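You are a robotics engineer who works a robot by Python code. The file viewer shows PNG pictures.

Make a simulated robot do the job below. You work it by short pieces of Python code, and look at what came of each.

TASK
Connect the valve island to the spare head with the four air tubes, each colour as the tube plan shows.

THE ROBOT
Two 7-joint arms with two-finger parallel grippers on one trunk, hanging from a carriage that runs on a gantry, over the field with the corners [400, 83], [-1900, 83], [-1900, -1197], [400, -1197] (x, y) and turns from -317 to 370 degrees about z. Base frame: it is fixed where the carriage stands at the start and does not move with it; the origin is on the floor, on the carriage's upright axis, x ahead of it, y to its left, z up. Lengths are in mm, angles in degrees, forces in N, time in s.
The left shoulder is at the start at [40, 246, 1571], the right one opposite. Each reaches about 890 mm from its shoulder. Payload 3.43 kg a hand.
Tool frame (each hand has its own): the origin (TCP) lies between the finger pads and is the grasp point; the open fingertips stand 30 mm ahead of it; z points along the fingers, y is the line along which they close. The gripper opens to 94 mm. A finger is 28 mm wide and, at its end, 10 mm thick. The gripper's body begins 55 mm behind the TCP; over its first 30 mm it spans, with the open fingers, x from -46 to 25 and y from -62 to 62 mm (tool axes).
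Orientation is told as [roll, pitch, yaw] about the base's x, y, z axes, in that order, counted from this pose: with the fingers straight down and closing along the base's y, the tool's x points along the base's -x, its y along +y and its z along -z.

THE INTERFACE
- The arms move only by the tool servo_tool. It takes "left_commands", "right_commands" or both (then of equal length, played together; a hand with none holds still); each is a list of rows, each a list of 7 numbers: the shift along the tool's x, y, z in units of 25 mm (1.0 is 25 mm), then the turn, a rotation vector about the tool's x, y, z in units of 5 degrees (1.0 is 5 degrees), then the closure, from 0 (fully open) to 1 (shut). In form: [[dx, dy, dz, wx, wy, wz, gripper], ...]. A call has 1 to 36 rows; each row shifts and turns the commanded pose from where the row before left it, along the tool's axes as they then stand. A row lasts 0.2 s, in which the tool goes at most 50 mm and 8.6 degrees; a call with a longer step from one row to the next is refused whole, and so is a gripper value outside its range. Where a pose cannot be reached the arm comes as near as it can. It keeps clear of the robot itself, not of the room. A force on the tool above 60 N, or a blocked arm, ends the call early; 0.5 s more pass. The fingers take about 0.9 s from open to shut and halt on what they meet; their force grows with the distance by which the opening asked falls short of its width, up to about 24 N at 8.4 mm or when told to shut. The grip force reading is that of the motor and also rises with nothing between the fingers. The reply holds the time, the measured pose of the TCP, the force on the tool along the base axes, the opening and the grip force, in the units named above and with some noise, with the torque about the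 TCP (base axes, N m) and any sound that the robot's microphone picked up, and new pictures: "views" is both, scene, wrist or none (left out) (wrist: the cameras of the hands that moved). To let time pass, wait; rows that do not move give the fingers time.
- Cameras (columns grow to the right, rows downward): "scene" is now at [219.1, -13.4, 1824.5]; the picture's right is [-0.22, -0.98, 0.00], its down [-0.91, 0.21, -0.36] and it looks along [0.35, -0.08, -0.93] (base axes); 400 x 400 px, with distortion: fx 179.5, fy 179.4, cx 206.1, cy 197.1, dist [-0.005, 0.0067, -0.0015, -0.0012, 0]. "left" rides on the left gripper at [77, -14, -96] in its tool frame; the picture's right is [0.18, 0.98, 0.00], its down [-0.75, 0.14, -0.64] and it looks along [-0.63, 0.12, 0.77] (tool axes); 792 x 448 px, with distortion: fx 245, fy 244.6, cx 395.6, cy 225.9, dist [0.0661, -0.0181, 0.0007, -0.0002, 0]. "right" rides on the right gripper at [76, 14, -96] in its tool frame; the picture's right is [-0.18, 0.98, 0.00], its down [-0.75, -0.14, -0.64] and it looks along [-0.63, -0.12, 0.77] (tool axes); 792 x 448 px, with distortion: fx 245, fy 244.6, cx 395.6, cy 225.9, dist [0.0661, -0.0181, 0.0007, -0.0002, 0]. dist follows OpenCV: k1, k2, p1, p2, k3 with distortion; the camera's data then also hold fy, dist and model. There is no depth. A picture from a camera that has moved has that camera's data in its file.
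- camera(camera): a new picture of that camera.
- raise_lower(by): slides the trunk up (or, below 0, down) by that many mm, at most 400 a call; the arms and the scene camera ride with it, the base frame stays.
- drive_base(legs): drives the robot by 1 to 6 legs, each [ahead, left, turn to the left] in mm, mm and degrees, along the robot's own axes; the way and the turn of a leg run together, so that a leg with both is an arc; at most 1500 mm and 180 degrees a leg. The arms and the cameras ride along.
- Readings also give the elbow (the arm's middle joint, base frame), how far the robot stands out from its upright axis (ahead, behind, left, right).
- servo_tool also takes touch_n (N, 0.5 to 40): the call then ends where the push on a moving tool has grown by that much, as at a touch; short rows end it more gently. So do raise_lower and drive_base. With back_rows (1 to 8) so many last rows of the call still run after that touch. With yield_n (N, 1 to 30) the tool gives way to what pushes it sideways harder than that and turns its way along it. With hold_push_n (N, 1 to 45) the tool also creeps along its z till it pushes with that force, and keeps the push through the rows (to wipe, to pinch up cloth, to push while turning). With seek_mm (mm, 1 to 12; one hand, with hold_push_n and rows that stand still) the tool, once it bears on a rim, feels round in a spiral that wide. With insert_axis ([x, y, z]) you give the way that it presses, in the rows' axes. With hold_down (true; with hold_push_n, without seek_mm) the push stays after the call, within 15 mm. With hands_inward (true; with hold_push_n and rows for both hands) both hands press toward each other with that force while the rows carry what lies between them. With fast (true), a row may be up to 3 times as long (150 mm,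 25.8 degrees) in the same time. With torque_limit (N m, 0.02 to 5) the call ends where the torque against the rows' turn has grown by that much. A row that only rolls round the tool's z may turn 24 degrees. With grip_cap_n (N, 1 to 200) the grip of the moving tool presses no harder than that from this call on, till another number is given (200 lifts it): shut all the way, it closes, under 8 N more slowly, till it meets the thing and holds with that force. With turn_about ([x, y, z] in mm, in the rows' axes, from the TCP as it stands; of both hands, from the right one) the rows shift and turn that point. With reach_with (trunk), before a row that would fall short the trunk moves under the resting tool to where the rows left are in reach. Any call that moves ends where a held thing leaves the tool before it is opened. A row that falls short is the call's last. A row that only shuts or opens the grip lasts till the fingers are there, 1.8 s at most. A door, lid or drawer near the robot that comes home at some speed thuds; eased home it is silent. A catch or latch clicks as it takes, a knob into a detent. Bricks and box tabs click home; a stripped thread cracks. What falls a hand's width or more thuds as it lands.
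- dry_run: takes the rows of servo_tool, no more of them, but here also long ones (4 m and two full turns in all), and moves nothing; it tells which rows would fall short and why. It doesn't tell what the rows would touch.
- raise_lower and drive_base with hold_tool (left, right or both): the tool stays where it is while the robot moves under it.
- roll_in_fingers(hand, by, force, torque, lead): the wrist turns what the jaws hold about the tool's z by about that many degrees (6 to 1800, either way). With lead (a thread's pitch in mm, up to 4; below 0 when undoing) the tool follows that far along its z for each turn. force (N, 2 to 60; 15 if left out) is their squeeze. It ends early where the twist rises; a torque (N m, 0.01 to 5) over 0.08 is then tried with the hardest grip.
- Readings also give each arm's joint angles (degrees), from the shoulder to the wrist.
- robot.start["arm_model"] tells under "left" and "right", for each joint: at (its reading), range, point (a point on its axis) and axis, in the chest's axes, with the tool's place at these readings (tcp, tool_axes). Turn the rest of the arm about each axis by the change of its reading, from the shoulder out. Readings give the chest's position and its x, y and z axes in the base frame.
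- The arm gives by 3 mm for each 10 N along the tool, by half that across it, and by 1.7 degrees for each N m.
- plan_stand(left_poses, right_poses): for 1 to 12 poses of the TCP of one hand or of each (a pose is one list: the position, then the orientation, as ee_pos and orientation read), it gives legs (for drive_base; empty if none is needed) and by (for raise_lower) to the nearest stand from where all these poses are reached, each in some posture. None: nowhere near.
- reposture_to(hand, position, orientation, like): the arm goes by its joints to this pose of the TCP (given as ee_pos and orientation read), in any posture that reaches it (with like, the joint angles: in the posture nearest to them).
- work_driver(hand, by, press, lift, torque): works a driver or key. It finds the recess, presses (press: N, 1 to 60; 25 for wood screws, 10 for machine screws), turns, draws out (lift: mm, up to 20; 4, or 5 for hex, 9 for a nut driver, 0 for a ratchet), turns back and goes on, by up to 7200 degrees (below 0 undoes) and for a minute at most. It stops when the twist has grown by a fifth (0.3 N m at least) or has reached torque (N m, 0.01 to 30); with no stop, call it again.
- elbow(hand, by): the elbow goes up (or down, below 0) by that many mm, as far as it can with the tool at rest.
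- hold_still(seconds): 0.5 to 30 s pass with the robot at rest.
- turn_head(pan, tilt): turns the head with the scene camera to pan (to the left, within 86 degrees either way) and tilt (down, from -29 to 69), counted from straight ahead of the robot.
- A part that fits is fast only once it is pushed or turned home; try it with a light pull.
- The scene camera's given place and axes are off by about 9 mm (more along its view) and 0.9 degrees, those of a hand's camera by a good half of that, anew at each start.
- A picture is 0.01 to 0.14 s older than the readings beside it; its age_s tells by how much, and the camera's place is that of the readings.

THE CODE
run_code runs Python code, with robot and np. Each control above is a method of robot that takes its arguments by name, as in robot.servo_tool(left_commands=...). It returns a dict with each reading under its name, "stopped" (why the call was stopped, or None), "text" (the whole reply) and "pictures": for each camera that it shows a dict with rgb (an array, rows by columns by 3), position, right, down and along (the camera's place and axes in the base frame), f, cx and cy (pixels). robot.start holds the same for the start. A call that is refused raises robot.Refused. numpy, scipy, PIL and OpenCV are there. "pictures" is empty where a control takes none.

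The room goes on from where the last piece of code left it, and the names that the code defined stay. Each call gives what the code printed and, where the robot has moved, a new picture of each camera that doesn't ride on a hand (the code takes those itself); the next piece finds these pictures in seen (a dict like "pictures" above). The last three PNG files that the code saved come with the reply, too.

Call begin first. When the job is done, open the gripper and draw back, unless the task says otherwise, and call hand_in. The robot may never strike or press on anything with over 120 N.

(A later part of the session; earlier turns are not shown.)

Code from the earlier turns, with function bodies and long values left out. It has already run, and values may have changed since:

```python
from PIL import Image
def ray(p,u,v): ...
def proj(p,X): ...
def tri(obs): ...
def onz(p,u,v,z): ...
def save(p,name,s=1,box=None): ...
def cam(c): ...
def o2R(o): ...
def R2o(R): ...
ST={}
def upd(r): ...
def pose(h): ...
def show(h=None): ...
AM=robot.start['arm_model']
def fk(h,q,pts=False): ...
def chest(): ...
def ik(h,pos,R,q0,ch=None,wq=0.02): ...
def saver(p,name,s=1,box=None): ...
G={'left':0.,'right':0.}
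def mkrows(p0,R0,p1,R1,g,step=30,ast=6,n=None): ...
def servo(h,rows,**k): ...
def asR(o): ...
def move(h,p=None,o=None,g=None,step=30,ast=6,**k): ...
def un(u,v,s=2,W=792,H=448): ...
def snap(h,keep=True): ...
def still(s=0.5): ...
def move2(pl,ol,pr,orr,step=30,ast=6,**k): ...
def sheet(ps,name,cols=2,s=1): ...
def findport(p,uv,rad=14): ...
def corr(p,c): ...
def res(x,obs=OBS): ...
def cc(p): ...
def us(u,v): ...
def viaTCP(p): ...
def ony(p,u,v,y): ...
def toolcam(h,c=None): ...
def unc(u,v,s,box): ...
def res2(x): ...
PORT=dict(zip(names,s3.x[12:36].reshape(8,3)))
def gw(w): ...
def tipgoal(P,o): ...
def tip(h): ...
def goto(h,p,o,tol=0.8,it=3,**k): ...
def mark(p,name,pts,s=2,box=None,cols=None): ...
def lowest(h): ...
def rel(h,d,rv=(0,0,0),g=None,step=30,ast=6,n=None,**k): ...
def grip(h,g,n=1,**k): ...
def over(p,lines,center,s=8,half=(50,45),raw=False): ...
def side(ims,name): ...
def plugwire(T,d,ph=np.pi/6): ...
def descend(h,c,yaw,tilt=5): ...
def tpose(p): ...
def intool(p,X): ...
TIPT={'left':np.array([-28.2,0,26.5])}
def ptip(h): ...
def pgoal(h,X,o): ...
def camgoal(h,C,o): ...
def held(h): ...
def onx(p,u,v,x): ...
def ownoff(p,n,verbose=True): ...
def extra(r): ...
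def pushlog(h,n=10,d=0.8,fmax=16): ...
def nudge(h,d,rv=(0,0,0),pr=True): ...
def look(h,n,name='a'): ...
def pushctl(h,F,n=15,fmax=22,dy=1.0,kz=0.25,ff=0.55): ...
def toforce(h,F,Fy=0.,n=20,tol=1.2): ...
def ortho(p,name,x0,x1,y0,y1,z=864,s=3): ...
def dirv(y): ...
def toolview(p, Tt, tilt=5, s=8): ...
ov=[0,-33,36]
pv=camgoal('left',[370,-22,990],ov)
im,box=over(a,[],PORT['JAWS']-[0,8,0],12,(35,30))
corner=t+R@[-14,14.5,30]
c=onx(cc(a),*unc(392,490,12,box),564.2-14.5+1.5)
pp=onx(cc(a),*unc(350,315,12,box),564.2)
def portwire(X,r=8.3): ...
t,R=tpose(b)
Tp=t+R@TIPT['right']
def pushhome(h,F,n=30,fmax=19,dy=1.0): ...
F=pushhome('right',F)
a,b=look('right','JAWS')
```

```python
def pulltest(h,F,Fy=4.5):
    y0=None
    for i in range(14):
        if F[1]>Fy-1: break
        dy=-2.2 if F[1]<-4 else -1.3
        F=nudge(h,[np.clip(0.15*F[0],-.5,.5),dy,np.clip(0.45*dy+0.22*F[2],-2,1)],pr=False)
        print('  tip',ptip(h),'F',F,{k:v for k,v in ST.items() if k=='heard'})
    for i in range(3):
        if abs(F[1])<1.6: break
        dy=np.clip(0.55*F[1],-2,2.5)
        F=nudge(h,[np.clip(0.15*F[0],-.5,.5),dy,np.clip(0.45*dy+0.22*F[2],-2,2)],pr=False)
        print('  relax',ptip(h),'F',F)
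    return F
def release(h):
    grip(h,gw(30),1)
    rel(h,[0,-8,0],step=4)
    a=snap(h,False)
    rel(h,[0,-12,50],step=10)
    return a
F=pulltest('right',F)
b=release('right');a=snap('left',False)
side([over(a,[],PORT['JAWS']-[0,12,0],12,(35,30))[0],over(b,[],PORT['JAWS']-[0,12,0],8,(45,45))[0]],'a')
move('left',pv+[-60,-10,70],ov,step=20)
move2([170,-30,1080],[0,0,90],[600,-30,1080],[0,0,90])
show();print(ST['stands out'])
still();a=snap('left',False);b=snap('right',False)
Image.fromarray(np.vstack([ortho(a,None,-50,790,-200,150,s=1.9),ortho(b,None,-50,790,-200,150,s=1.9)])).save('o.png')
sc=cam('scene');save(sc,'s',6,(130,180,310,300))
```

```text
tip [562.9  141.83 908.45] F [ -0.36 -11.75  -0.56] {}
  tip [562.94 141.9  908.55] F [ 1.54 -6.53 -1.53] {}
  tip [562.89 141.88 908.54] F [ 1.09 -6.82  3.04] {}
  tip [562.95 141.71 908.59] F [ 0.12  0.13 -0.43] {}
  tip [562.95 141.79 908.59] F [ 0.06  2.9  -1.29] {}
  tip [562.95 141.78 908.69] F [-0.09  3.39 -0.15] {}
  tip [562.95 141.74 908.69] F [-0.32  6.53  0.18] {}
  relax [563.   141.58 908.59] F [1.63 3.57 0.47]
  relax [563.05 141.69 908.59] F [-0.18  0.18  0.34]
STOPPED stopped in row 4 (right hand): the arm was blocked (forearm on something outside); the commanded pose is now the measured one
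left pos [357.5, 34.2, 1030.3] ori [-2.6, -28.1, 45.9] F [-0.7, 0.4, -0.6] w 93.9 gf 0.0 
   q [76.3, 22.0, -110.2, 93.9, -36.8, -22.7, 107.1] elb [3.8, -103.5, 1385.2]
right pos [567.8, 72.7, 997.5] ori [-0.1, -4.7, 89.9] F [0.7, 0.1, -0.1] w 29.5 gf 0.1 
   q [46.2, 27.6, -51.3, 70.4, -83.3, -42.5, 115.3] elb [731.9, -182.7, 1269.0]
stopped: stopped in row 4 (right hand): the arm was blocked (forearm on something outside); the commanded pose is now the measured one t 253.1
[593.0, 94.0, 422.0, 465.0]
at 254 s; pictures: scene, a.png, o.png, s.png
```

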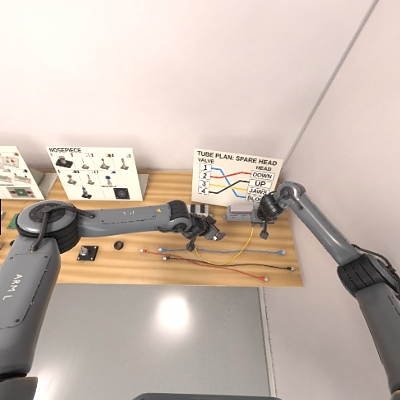

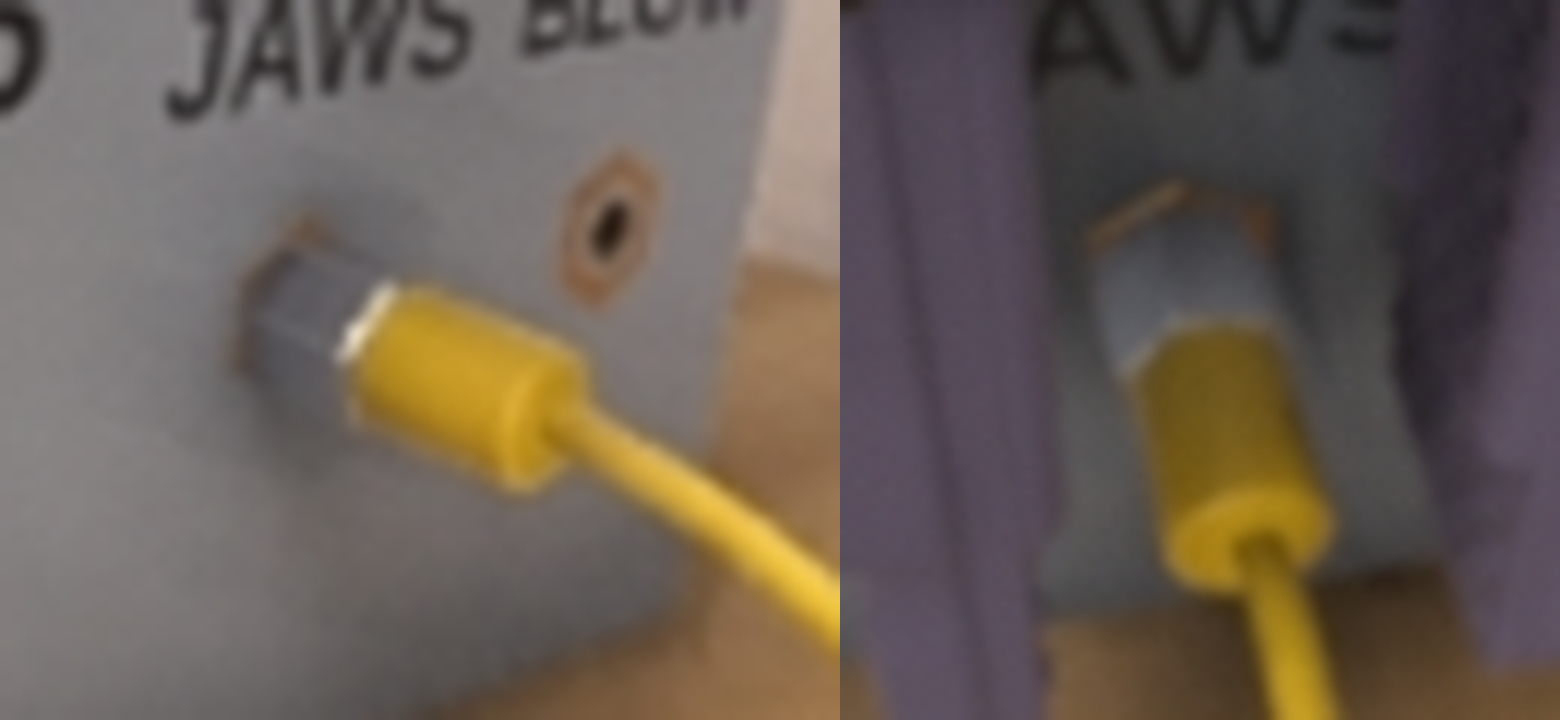

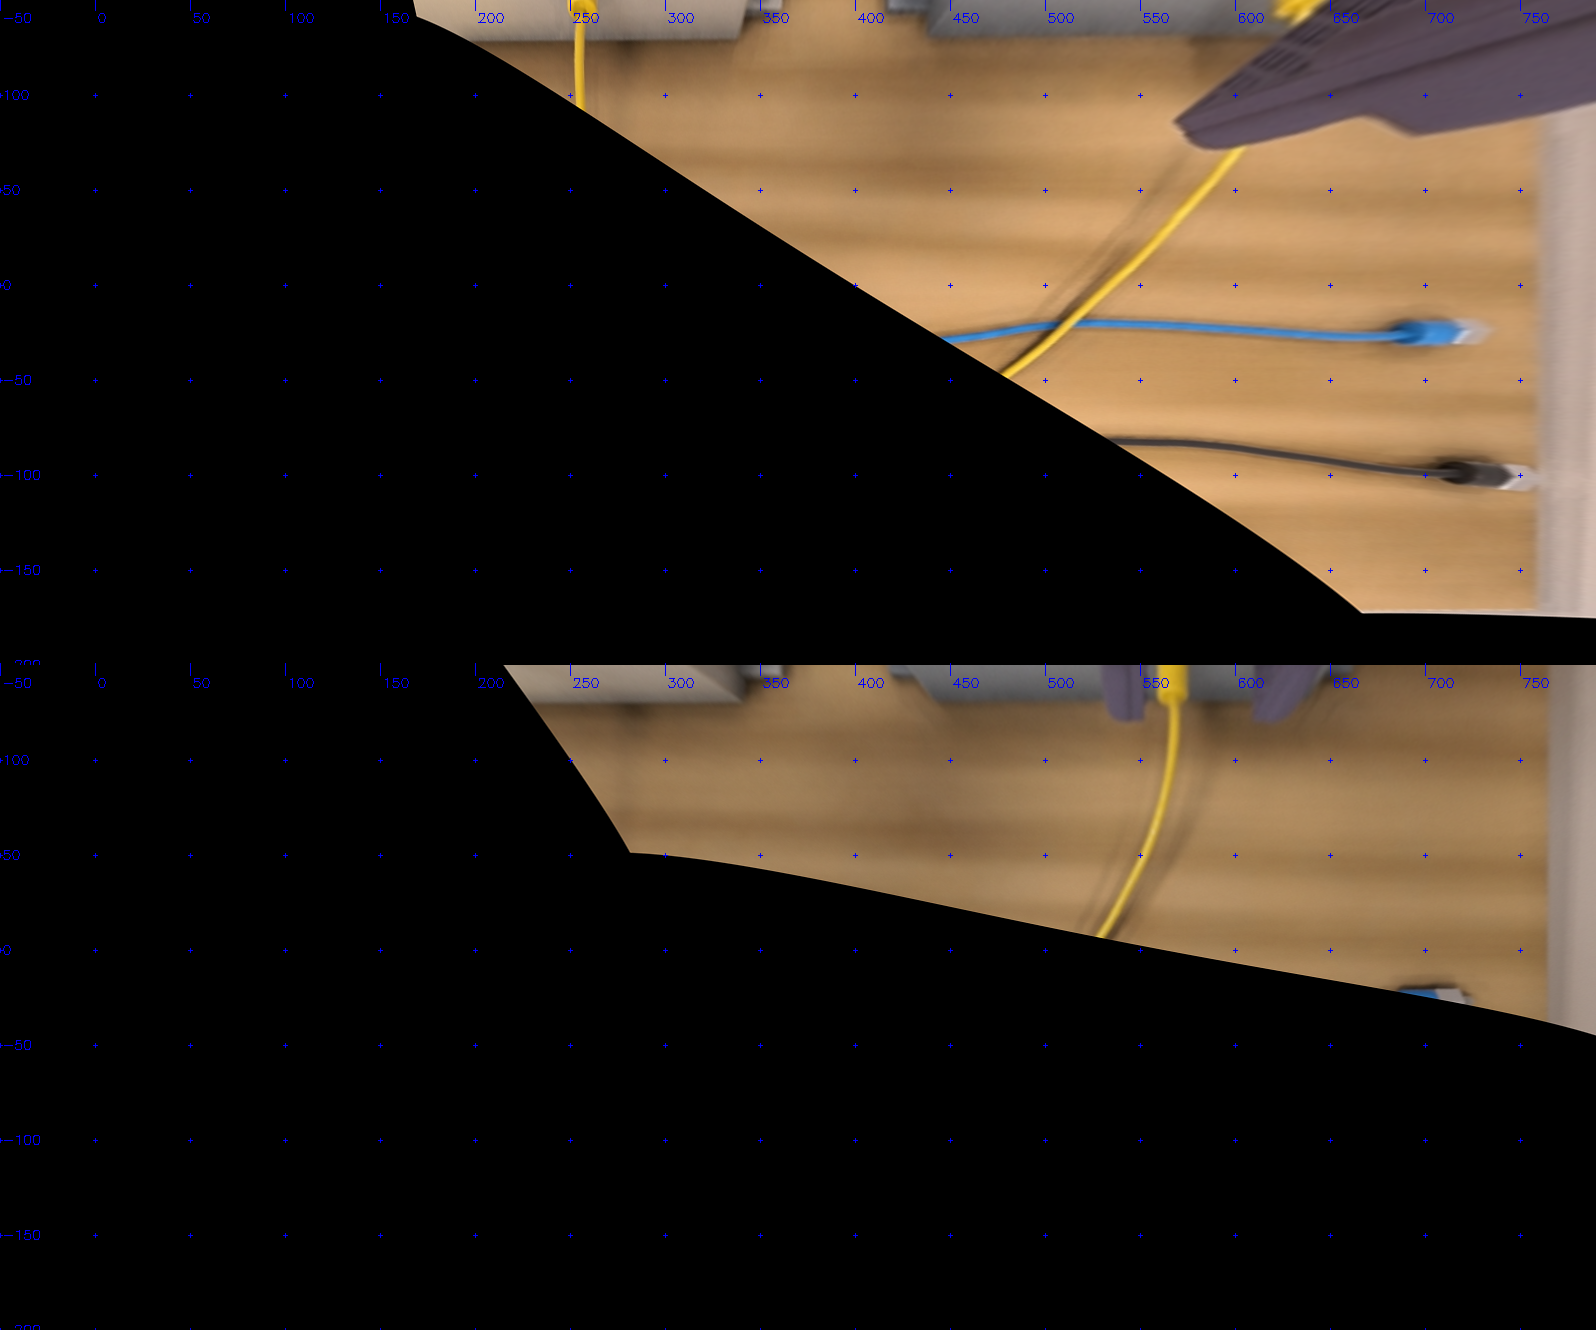

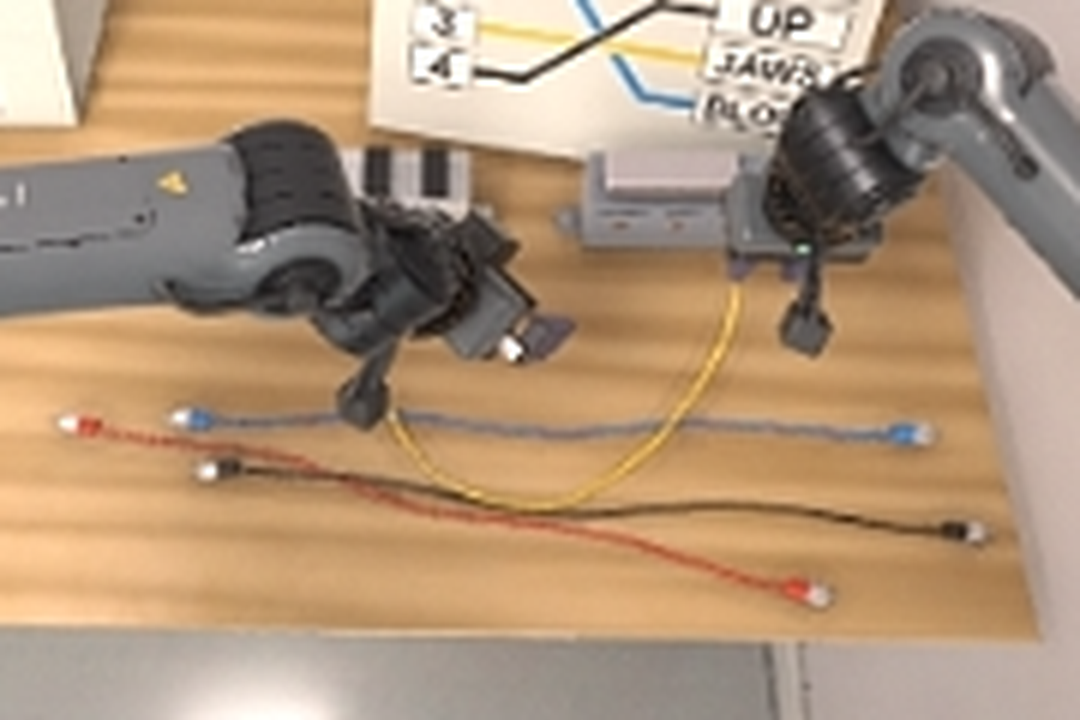

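```python
r=upd(robot.drive_base(legs=[[-20,130,0]]));show();print(ST['robot x, y, heading'],ST['stands out'])
ch0=(np.array([350.5,-460,1472.]),chest()[1])
print('goal with low elbow',ik('right',[600,-30,1080],o2R([0,0,90]),np.array([10,0,0,90,0,-90,0.]),ch0)[:2])
dr=robot.dry_run(right_commands=[[0,0,-1,0,0,0,0.7]]);print(dr)
for h,tp in (('right',[440,20,1010]),('left',[170,0,1010])):
    q,e,P=ik(h,tp,o2R([0,-15,90]),np.array([10,0,0,90,0,-90,0.]));print(h,q,e,P[3])
```

```text
left pos [230.0, 13.8, 1030.2] ori [-2.7, -28.3, 45.8] F [0.5, -0.7, 0.6] w 93.9 gf 0.1 
   q [76.3, 21.9, -110.1, 93.8, -36.8, -22.7, 107.1] elb [-125.3, -127.2, 1384.3]
right pos [436.8, 53.7, 998.1] ori [-0.1, -4.7, 89.9] F [0.4, 0.2, -0.2] w 29.5 gf 0.1 
   q [46.2, 27.6, -51.2, 70.4, -83.3, -42.5, 115.3] elb [601.9, -205.4, 1270.9]
stopped: None t 255.2
[220.7, -474.0, 89.7] [593.0, 94.0, 421.0, 466.0]
goal with low elbow (array([   1.84,    0.01,    0.23,  112.91,   -0.02, -112.  ,   -0.46]), np.float64(19.227992688388667))
{'stopped': None, 'text': 'every row is in reach', 'every row is in reach': '', 'pictures': {}}
right [  4.     0.91  -5.07 100.14   1.56 -89.1    3.36] 0.0018958916473087901 [ 468.75 -386.1  1136.22]
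left [ 10.99   2.92 -34.97  95.18  11.33 -90.27  23.98] 0.008304918365590053 [ -25.36 -349.06 1143.8 ]
at 255 s; pictures: scene
```

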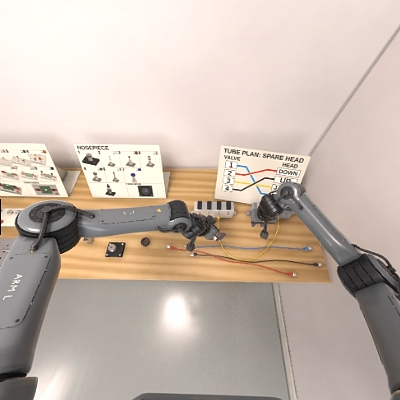

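```python
r=upd(robot.raise_lower(by=100));r=upd(robot.drive_base(legs=[[-130,40,0]]))
for h,tp in (('right',[400,-100,1100]),('left',[20,-100,1100])):
    q,e,P=ik(h,tp,o2R([0,-15,90]),np.array([10,5,0,90,0,-90,0.]));print(h,q,e,P[3])
    r=upd(robot.reposture_to(hand=h,position=tp,orientation=[0,-15,90],like=list(map(float,q))))
    print(r['stopped'])
show();print(ST['robot x, y, heading'],ST['stands out'])
def check(h,p,o,ch=None,pr=False):
    q,e,P=ik(h,p,asR(o),np.array([10,5,-15,85,0,-85,ST[h+'_joint angles'][6]]),ch)
    rg=np.array(AM[h]['range']);m=np.minimum(q-rg[:,0],rg[:,1]-q)
    ok=e<0.5 and m[4:].min()>9 and m[3]>25
    if pr or not ok: print('check',h,'OK' if ok else 'BAD',np.round(q),round(e,1),'elbow',np.round(P[3]))
    return ok
_move=move;_move2=move2
def move(h,p=None,o=None,**k):
    p0,R0=pose(h)
    assert check(h,p0 if p is None else p,R0 if o is None else o)
    return _move(h,p,o,**k)
def move2(pl,ol,pr,orr,**k):
    assert check('left',pl,ol) and check('right',pr,orr)
    return _move2(pl,ol,pr,orr,**k)
C90=chest()[1]
for cx,cy,cz in ((280,-440,1472),(280,-420,1450)):
  ch=(np.array([cx,cy,cz]),C90);print(ch[0])
  for h,p,o in (('left',[311,107,933],[0,-5,90]),('left',[166,107,933],[0,-5,90]),('left',[25,-35,890],[0,-5,175]),('left',[140,-70,890],[0,-5,180]),('left',[140,-140,940],[0,-5,150]),
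                ('right',[613,107,933],[0,-5,90]),('right',[467,107,933],[0,-5,90]),('right',[690,-25,890],[0,-5,0]),('right',[600,-150,890],[0,-5,-15]),('right',[600,-150,950],[0,-5,20])): check(h,p,o,ch,True)
```

```text
right [  4.81   0.75  -4.61  97.8    1.59 -87.58   3.02] 0.0013635766664105095 [ 426.71 -507.66 1235.71]
None
left [  6.85   2.09 -15.74  96.09   5.6  -87.68  10.34] 0.0034982715440620023 [ -71.43 -496.7  1237.77]
None
left pos [20.6, -101.1, 1100.3] ori [0.3, -14.9, 90.1] F [0.4, 0.6, 0.4] w 93.9 gf 0.2 
   q [6.9, 2.4, -14.5, 96.1, -1.6, -87.8, 16.4] elb [-72.7, -498.0, 1235.9]
right pos [400.3, -100.9, 1100.8] ori [0.1, -15.2, 90.1] F [0.8, -0.4, -0.2] w 29.5 gf 0.1 
   q [5.0, 0.8, -2.1, 97.7, -11.5, -87.3, 13.6] elb [430.6, -507.9, 1235.3]
stopped: None t 265.1
[178.8, -609.0, 90.0] [536.0, 94.0, 311.0, 305.0]
[ 280 -440 1472]
check left OK [ 30. -15. -27.  49.   6. -77.  26.] 0.0 elbow [ 137. -217. 1204.]
check left OK [ 20.  -4. -15.  68.  -1. -83.  17.] 0.0 elbow [  67. -256. 1165.]
check left OK [ -2.   3. -11.  88.  40. -86.  57.] 0.0 elbow [  25. -380. 1132.]
check left OK [ -1.   3. -33.  88.  52. -88.  71.] 0.0 elbow [  31. -379. 1132.]
check left OK [-10.  18. -40. 111.  32. -93.  71.] 0.0 elbow [ -51. -435. 1144.]
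check right OK [ 18.   4.  11.  70. -11. -84.  -1.] 0.0 elbow [ 555. -264. 1162.]
check right OK [ 18.  -1.  -7.  71.  -3. -84.  10.] 0.0 elbow [ 515. -267. 1159.]
check right OK [  3.   2.  14.  82.  31. -83.  45.] 0.0 elbow [ 548. -351. 1136.]
check right OK [-18.   1.  -1. 103.  49. -84.  57.] 0.0 elbow [ 530. -477. 1141.]
check right OK [-24.   6.  -0. 117.  28. -91.  44.] 0.0 elbow [ 560. -510. 1152.]
[ 280 -420 1450]
check left OK [ 25. -13. -30.  60.   6. -84.  27.] 0.0 elbow [ 126. -218. 1165.]
check left OK [ 16.  -3. -16.  77.  -0. -88.  17.] 0.0 elbow [  62. -257. 1134.]
check left OK [ -5.   7. -14.  96.  40. -90.  61.] 0.0 elbow [   3. -381. 1111.]
check left OK [ -3.  10. -38.  97.  48. -93.  80.] 0.0 elbow [  -3. -370. 1112.]
check left OK [-12.  22. -41. 118.  27. -96.  78.] 0.0 elbow [ -71. -423. 1129.]
check right OK [ 15.   2.  12.  79. -10. -89.  -3.] 0.0 elbow [ 547. -265. 1131.]
check right OK [ 14.  -1.  -7.  80.  -2. -89.  10.] 0.0 elbow [ 516. -269. 1129.]
check right OK [ -1.   4.  12.  89.  33. -88.  45.] 0.0 elbow [ 554. -355. 1112.]
check right OK [-23.   5.  -3. 110.  48. -88.  62.] 0.0 elbow [ 552. -482. 1127.]
check right BAD [-28.   7.   0. 123.  27. -93.  46.] 0.0 elbow [ 567. -511. 1139.]
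at 265 s; pictures: scene
```

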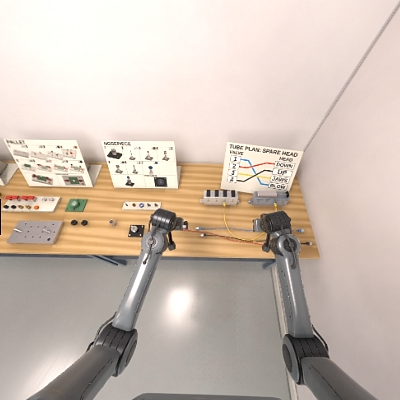

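```python
move2([10,-200,1100],[0,-15,90],[480,-200,1100],[0,-15,90])
r=upd(robot.raise_lower(by=-100));r=upd(robot.drive_base(legs=[[165,-101,0]]))
print(ST['robot x, y, heading'],ST['chest position'],ST['stands out'])
ol=[0,-5,178];orr=[0,-5,5]
move2(tipgoal([135,-50,935],ol),ol,tipgoal([640,-80,950],orr),orr,step=20,ast=5)
show();print(ST['stands out'])
a=snap('left',False);b=snap('right',False)
saver(a,'l',2);saver(b,'r',2)
ortho(a,'a',-20,230,-130,20,z=866,s=6);
```

```text
[277.9, -442.7, 89.7] [277.5, -443.0, 1468.9] [437.0, 94.0, 340.0, 345.0]
left pos [138.1, -50.1, 965.6] ori [0.1, -4.8, 178.0] F [0.3, 0.9, 0.2] w 93.9 gf 0.1 
   q [3.8, 11.1, -36.3, 100.2, 37.8, -101.9, 86.6] elb [-14.8, -353.5, 1137.1]
right pos [637.5, -81.0, 979.9] ori [0.0, -5.1, 4.8] F [0.2, -0.9, 0.0] w 29.5 gf 0.0 
   q [-10.9, 6.6, 7.0, 110.3, 16.8, -99.5, 62.9] elb [567.0, -437.9, 1134.7]
stopped: None t 274.3
[456.0, 94.0, 365.0, 401.0]
at 274 s; pictures: scene, l.png, r.png, a.png
```

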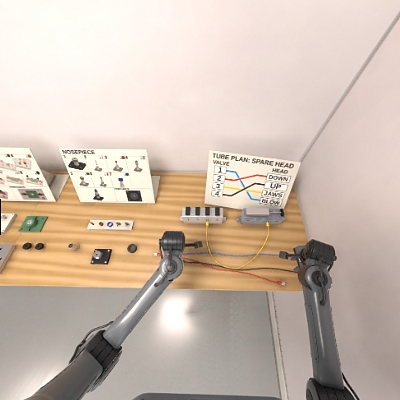

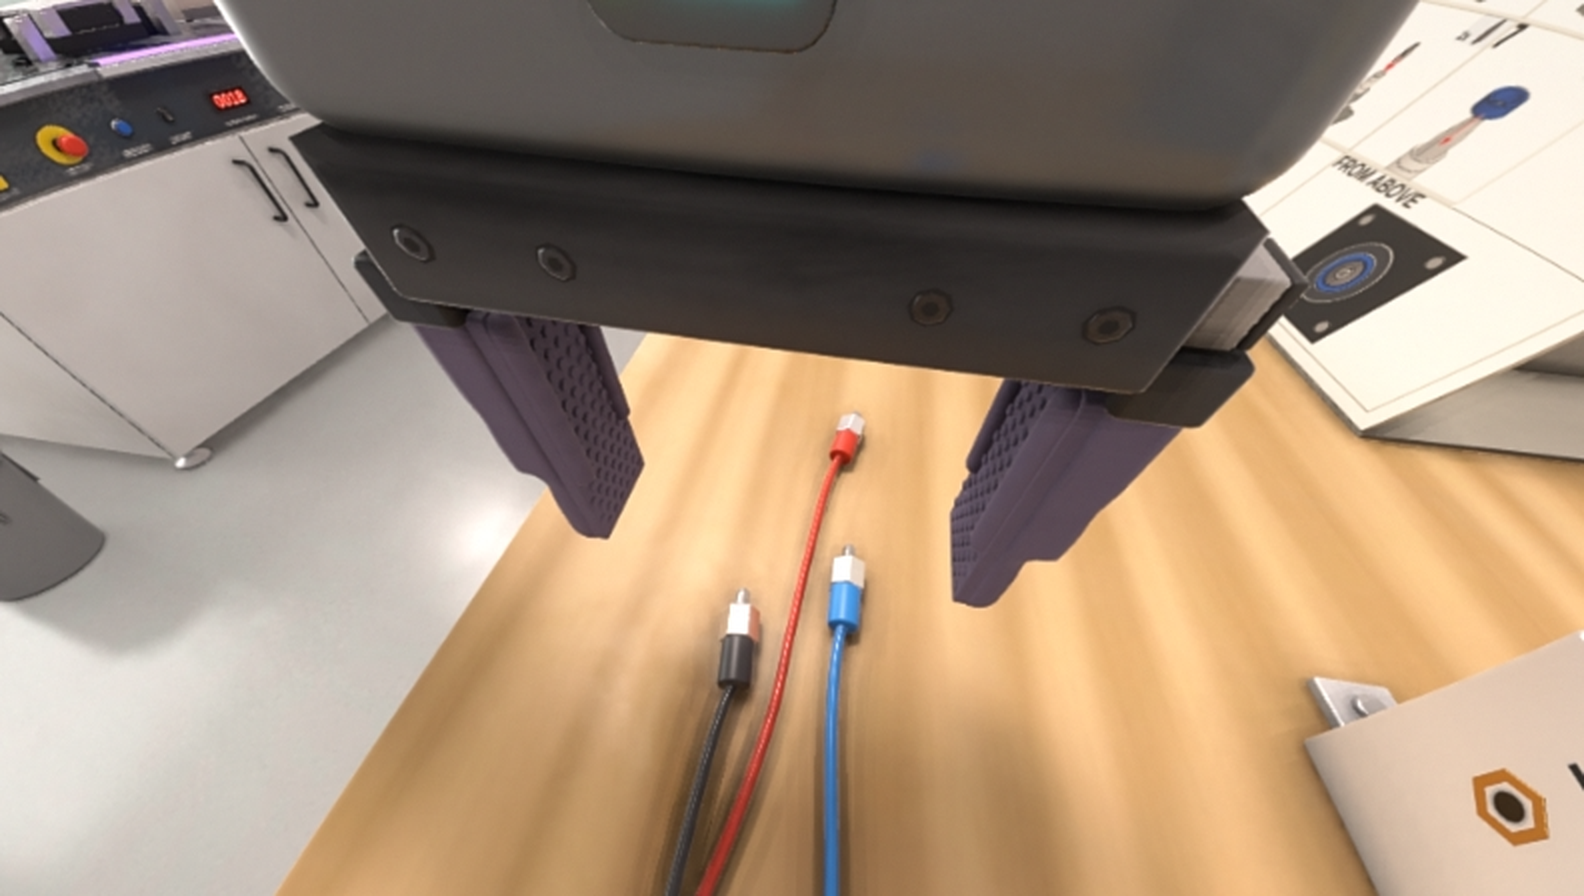

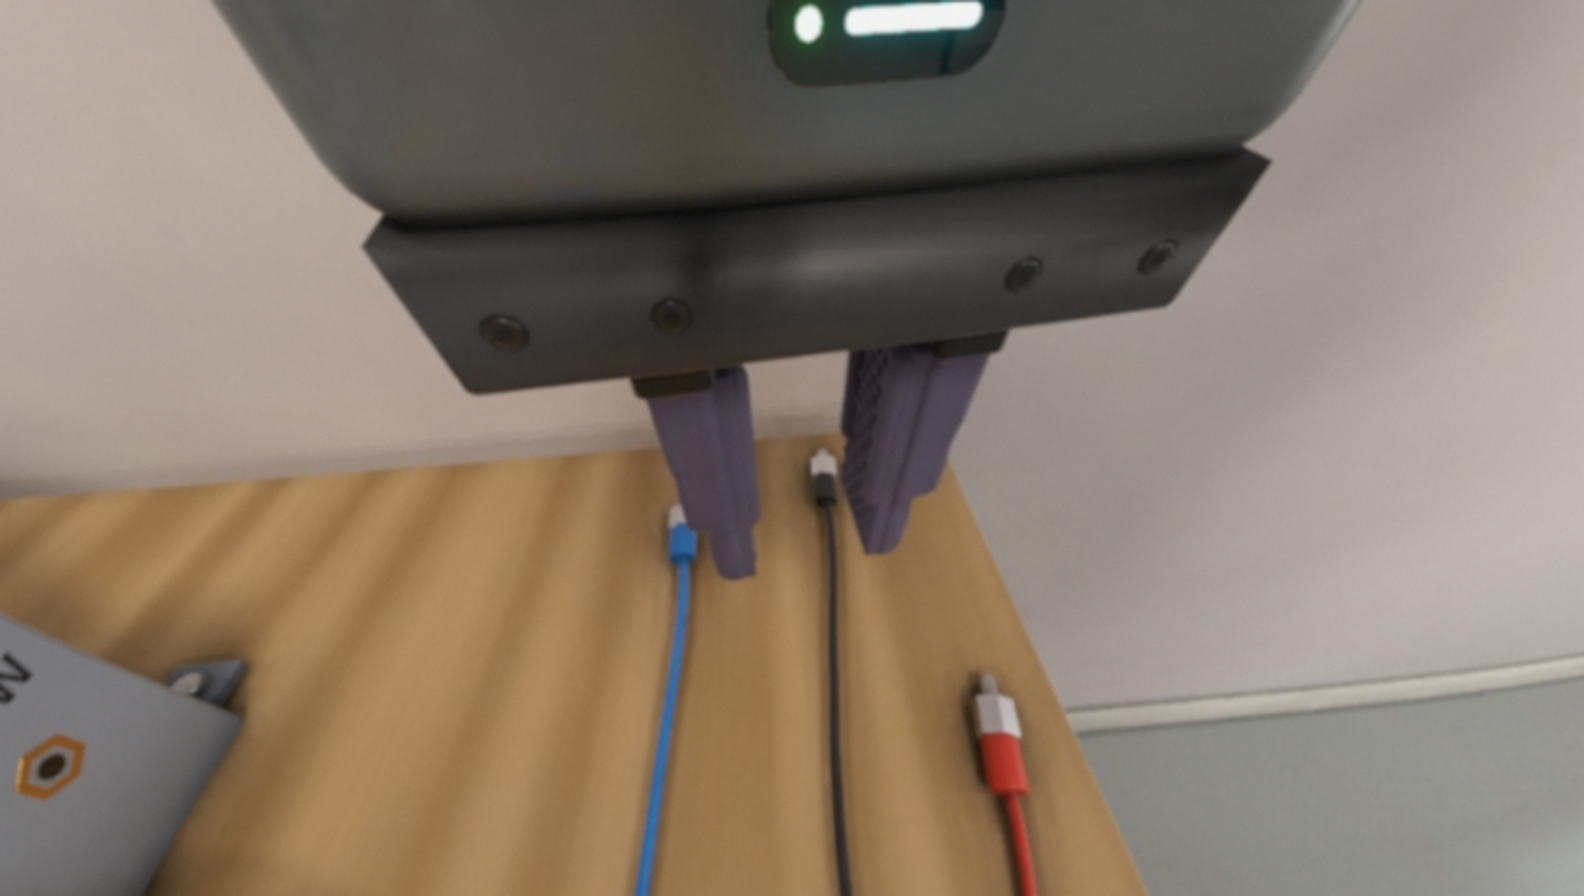

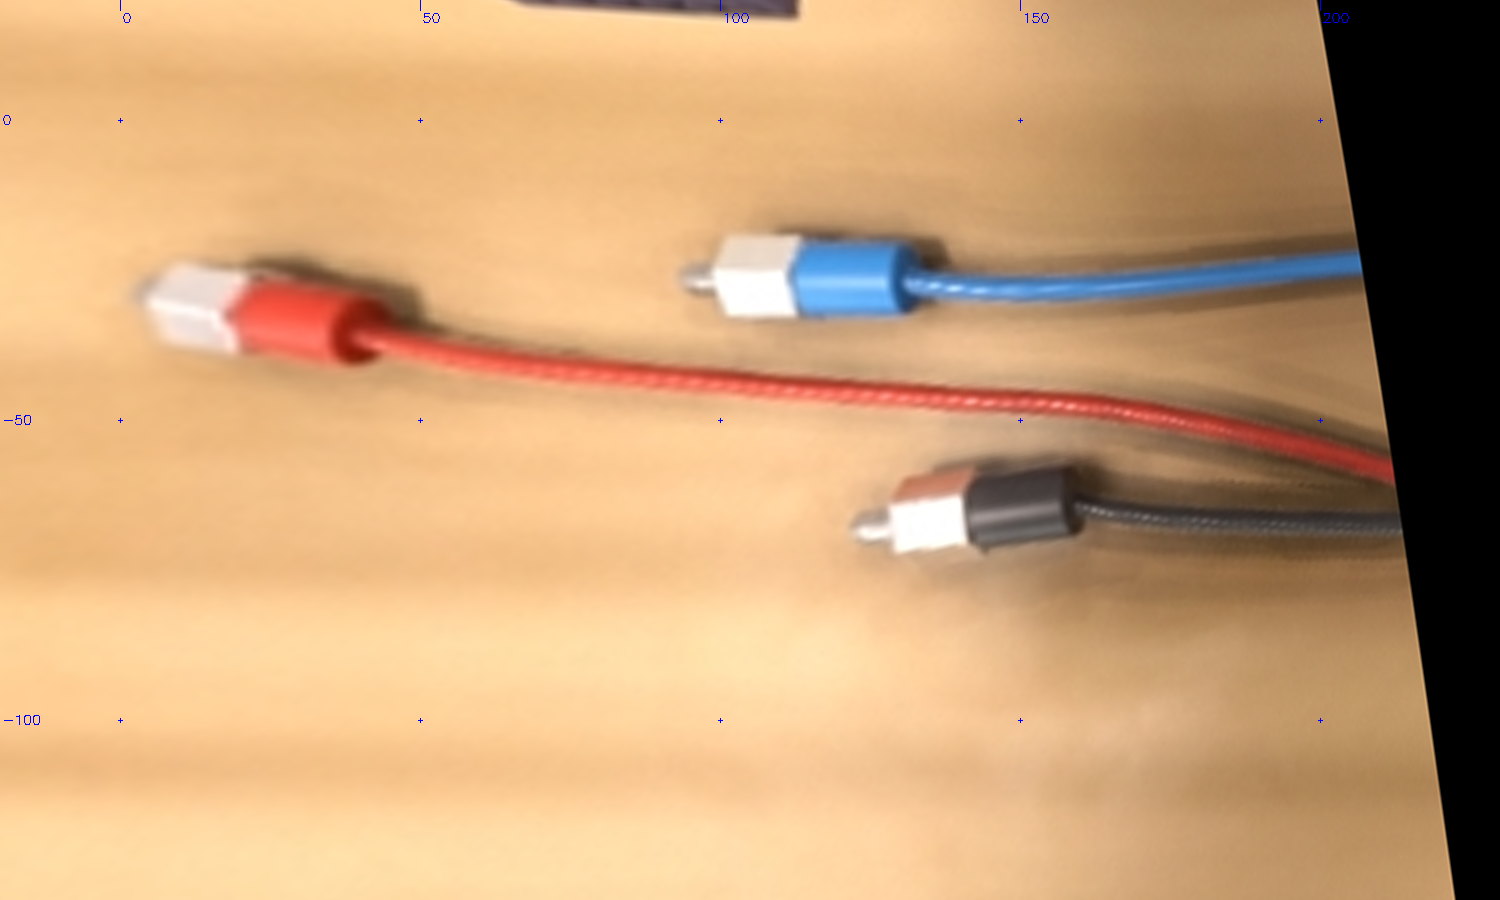

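```python
G['left']=gw(26);G['right']=gw(30)
ol=[0,-5,179];orr=[0,-5,0]
move2(tipgoal([70,-11,895],ol),ol,tipgoal([690,-27,910],orr),orr,step=15,ast=5)
b=snap('right',False);ortho(b,'b',660,760,-60,10,z=867,s=8)
descend('left',[70,-11],179)
p=tip('left');rel('left',[0,-26.5-p[1],0],step=3,touch_n=3)
a=snap('left',False);ortho(a,'a',20,190,-90,20,z=866,s=6);show();print(ST['stands out'])
```

```text
STOPPED stopped in row 7 (left hand): the force on the tool changed by as much as was asked; the commanded pose now lies on the row's line, as far along as the tool got
tip [ 69.78 -10.95 860.92] lowest 859.5913517303496 [0.5, -0.1, 0.7]
left pos [71.9, -28.1, 892.0] ori [0.2, -5.2, 178.9] F [-0.6, 0.8, 0.0] w 26.5 gf 0.0 
   q [0.8, 3.7, -19.1, 86.9, 34.1, -87.9, 74.0] elb [20.5, -370.2, 1131.2]
right pos [685.1, -27.8, 939.2] ori [-0.1, -4.9, 0.4] F [-0.4, 0.2, 0.4] w 29.5 gf 0.0 
   q [0.2, 5.9, 12.8, 92.5, 16.6, -93.1, 60.1] elb [564.1, -369.9, 1135.3]
stopped: None t 282.1
[469.0, 94.0, 322.0, 448.0]
at 282 s; pictures: scene, b.png, a.png
```

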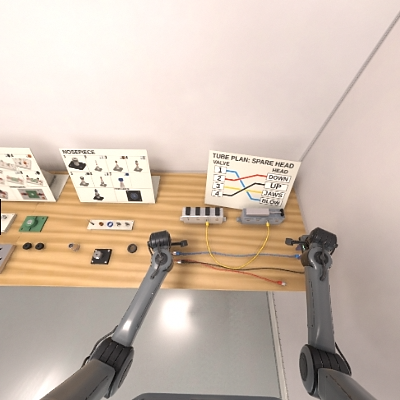

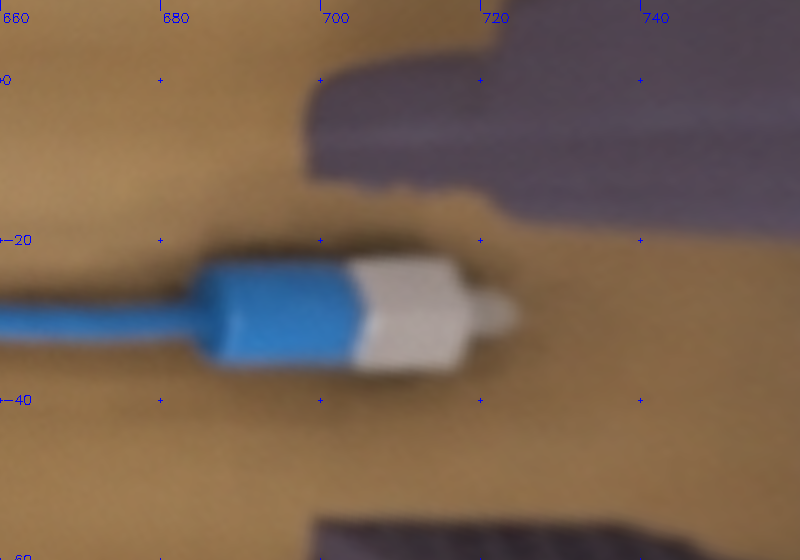

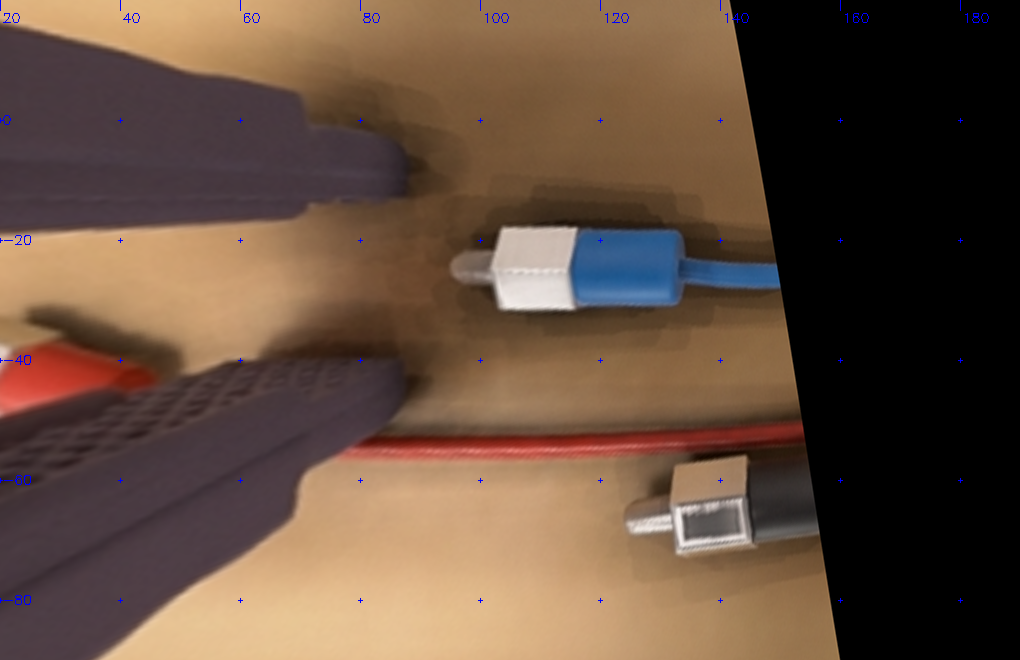

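```python
def alignto(h,p,T,want=-26.5,**k):
    t,R=tpose(p);Tt=intool(p,T);d=R@np.array([Tt[0]-want,Tt[1],0]);d[2]=0;print('tip in tool',Tt,'move',d)
    return rel(h,d,**k)
alignto('left',a,[95.3,-24.6,867],step=4,touch_n=3)
descend('right',[724.3-26.5,-29],0)
a=snap('left',False);b=snap('right',False)
side([toolview(a,[-26.5,0,26.5]),toolview(b,[-26.5,0,26.5])],'a');show();print(ST['stands out'])
```

```text
tip in tool [24.35 -2.43 22.96] move [50.68  1.4   0.  ]
STOPPED stopped in row 10 (right hand): the force on the tool changed by as much as was asked; the commanded pose now lies on the row's line, as far along as the tool got
tip [698.46 -30.75 862.01] lowest 860.7795054592316 [-0.5, -0.5, -0.1]
left pos [121.6, -26.7, 891.9] ori [0.2, -5.2, 178.9] F [0.0, -0.1, -0.2] w 26.5 gf 0.1 
   q [3.3, 2.3, -26.4, 84.1, 37.0, -88.2, 78.3] elb [31.7, -356.5, 1133.0]
right pos [696.9, -32.2, 891.5] ori [-0.1, -4.9, 0.1] F [0.2, -0.3, -0.4] w 29.5 gf 0.1 
   q [1.5, 4.0, 16.3, 83.7, 15.6, -84.9, 58.1] elb [556.0, -366.1, 1134.4]
stopped: None t 290.5
[467.0, 94.0, 314.0, 461.0]
at 291 s; pictures: scene, a.png
```

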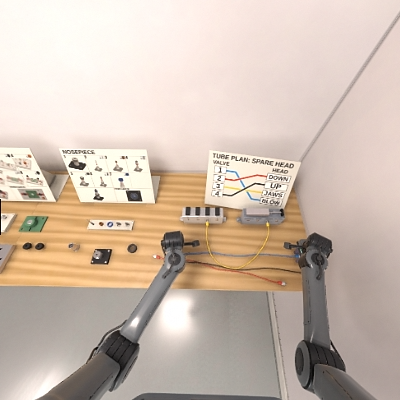

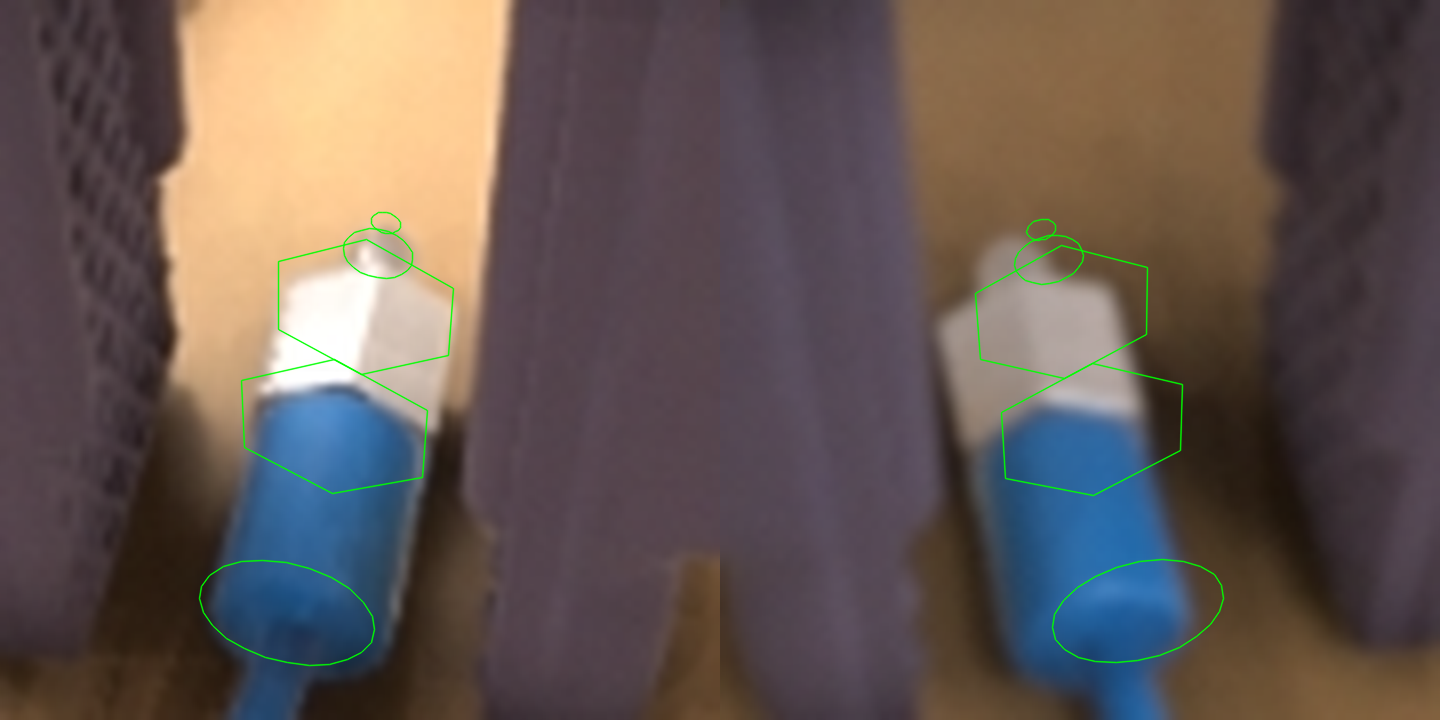

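```python
def rel2(dl,dr,n=None,step=10,**k):
    a=pose('left');b=pose('right')
    n=n or int(max(1,np.ceil(max(np.linalg.norm(dl),np.linalg.norm(dr))/step)))
    r=upd(robot.servo_tool(left_commands=mkrows(*a,a[0]+dl,a[1],G['left'],n=n),right_commands=mkrows(*b,b[0]+dr,b[1],G['right'],n=n),views='none',**k))
    if r['stopped']: print('STOPPED',r['stopped'])
    return r
def both(name='a',extra=[]):
    a=snap('left',False);b=snap('right',False)
    side([toolview(a,TIPT['left']),toolview(b,TIPT['right'])],name);return a,b
TIPT['left']=np.array([-26.5,0,26.5]);TIPT['right']=np.array([-26.5,0,26.5])
rel2([2.4,0.3,0],[-2.5,2,0],n=2)
both('b')
G['left']=G['right']=1.
rel2([0,0,0],[0,0,0],n=1);rel2([0,0,0],[0,0,0],n=2)
rel2([3,0,25],[-3,0,25],step=6)
a,b=both();show()
```

```text
left pos [127.4, -25.4, 916.7] ori [0.2, -5.2, 179.0] F [-0.2, -0.3, -0.7] w 13.4 gf 24.2 
   q [4.4, 4.8, -30.1, 88.2, 38.8, -92.9, 79.9] elb [20.9, -348.4, 1134.5]
right pos [692.1, -27.9, 917.6] ori [0.0, -4.9, 0.0] F [0.2, -0.1, 0.5] w 13.8 gf 24.2 
   q [0.8, 4.9, 14.3, 88.4, 16.8, -89.2, 58.8] elb [558.6, -369.8, 1136.3]
stopped: None t 293.7
at 294 s; pictures: scene, b.png, a.png
```

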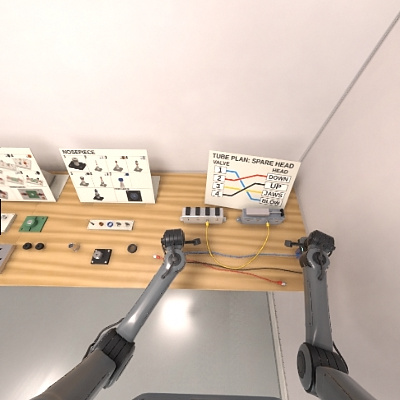

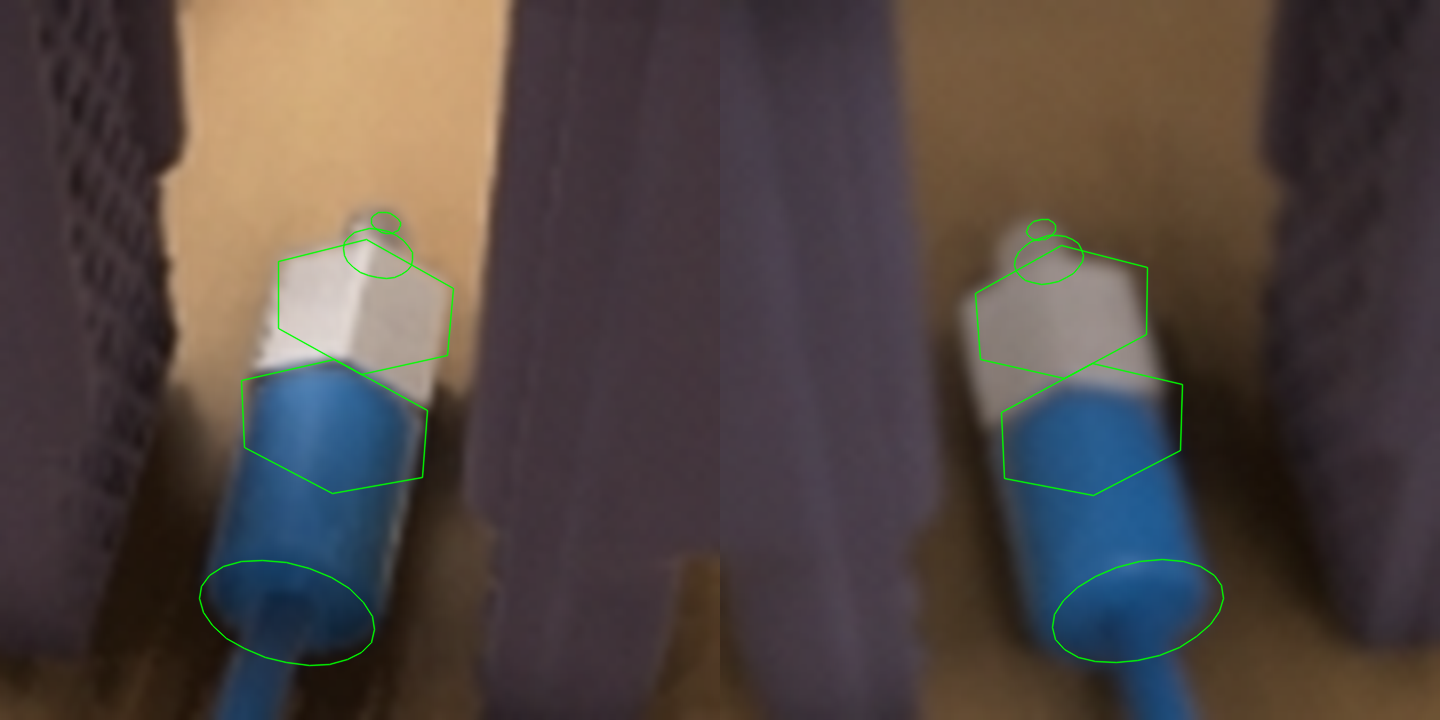

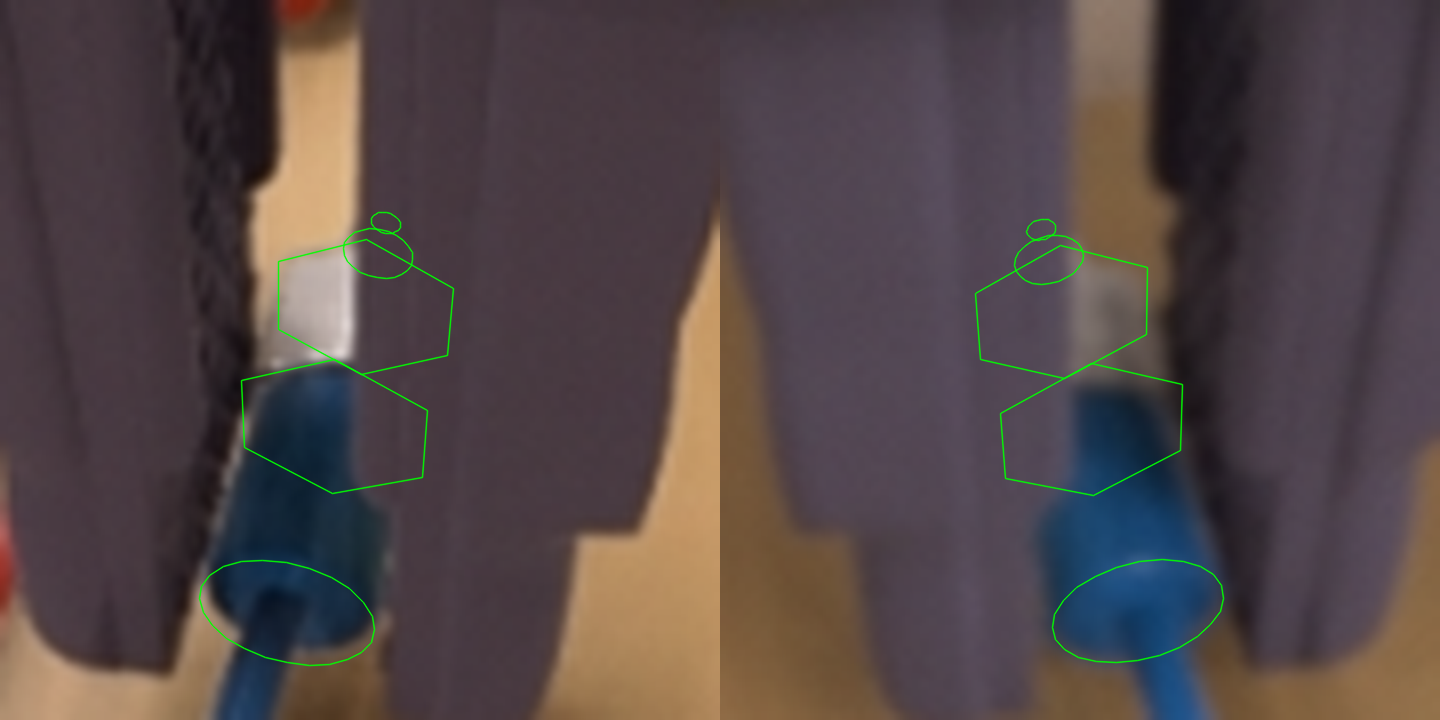

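```python
O=[0,-5,90]
TIPT['left']=np.array([-27.,0,26.2])
move2(pgoal('left',[166.7,105,909.5],O),O,pgoal('right',[613,105,909.5],O),O,step=10,ast=4)
show();print(ST['stands out'])
a,b=both();ownoff(a,'1');ownoff(b,'BLOW')
sheet([a,b],'l')
sc=cam('scene');save(sc,'s',6,(140,180,320,300))
```

```text
left pos [166.1, 73.6, 933.7] ori [-0.1, -5.1, 90.2] F [0.1, 0.6, -0.3] w 14.2 gf 23.8 
   q [15.1, -2.5, -16.4, 75.4, -6.4, -85.7, 23.2] elb [55.4, -285.6, 1151.4]
right pos [610.0, 77.4, 932.1] ori [0.1, -4.8, 90.1] F [-0.3, -0.8, 0.1] w 13.8 gf 23.8 
   q [14.2, 4.1, 13.2, 75.6, -23.2, -85.3, 9.2] elb [555.1, -292.4, 1150.1]
stopped: None t 298.8
[561.0, 94.0, 306.0, 389.0]
  port 2 [215.32 133.   909.1 ] -> target-tip [ 1.59 29.97 -1.64]
  port 4 [311.88 133.   909.13] -> target-tip [ 1.55 29.97 -1.6 ]
  port DOWN [466.89 133.   908.66] -> target-tip [ 0.31 27.15  1.11]
  port UP [515.53 133.   908.7 ] -> target-tip [ 0.65 27.15  1.15]
at 299 s; pictures: scene, a.png, l.png, s.png
```

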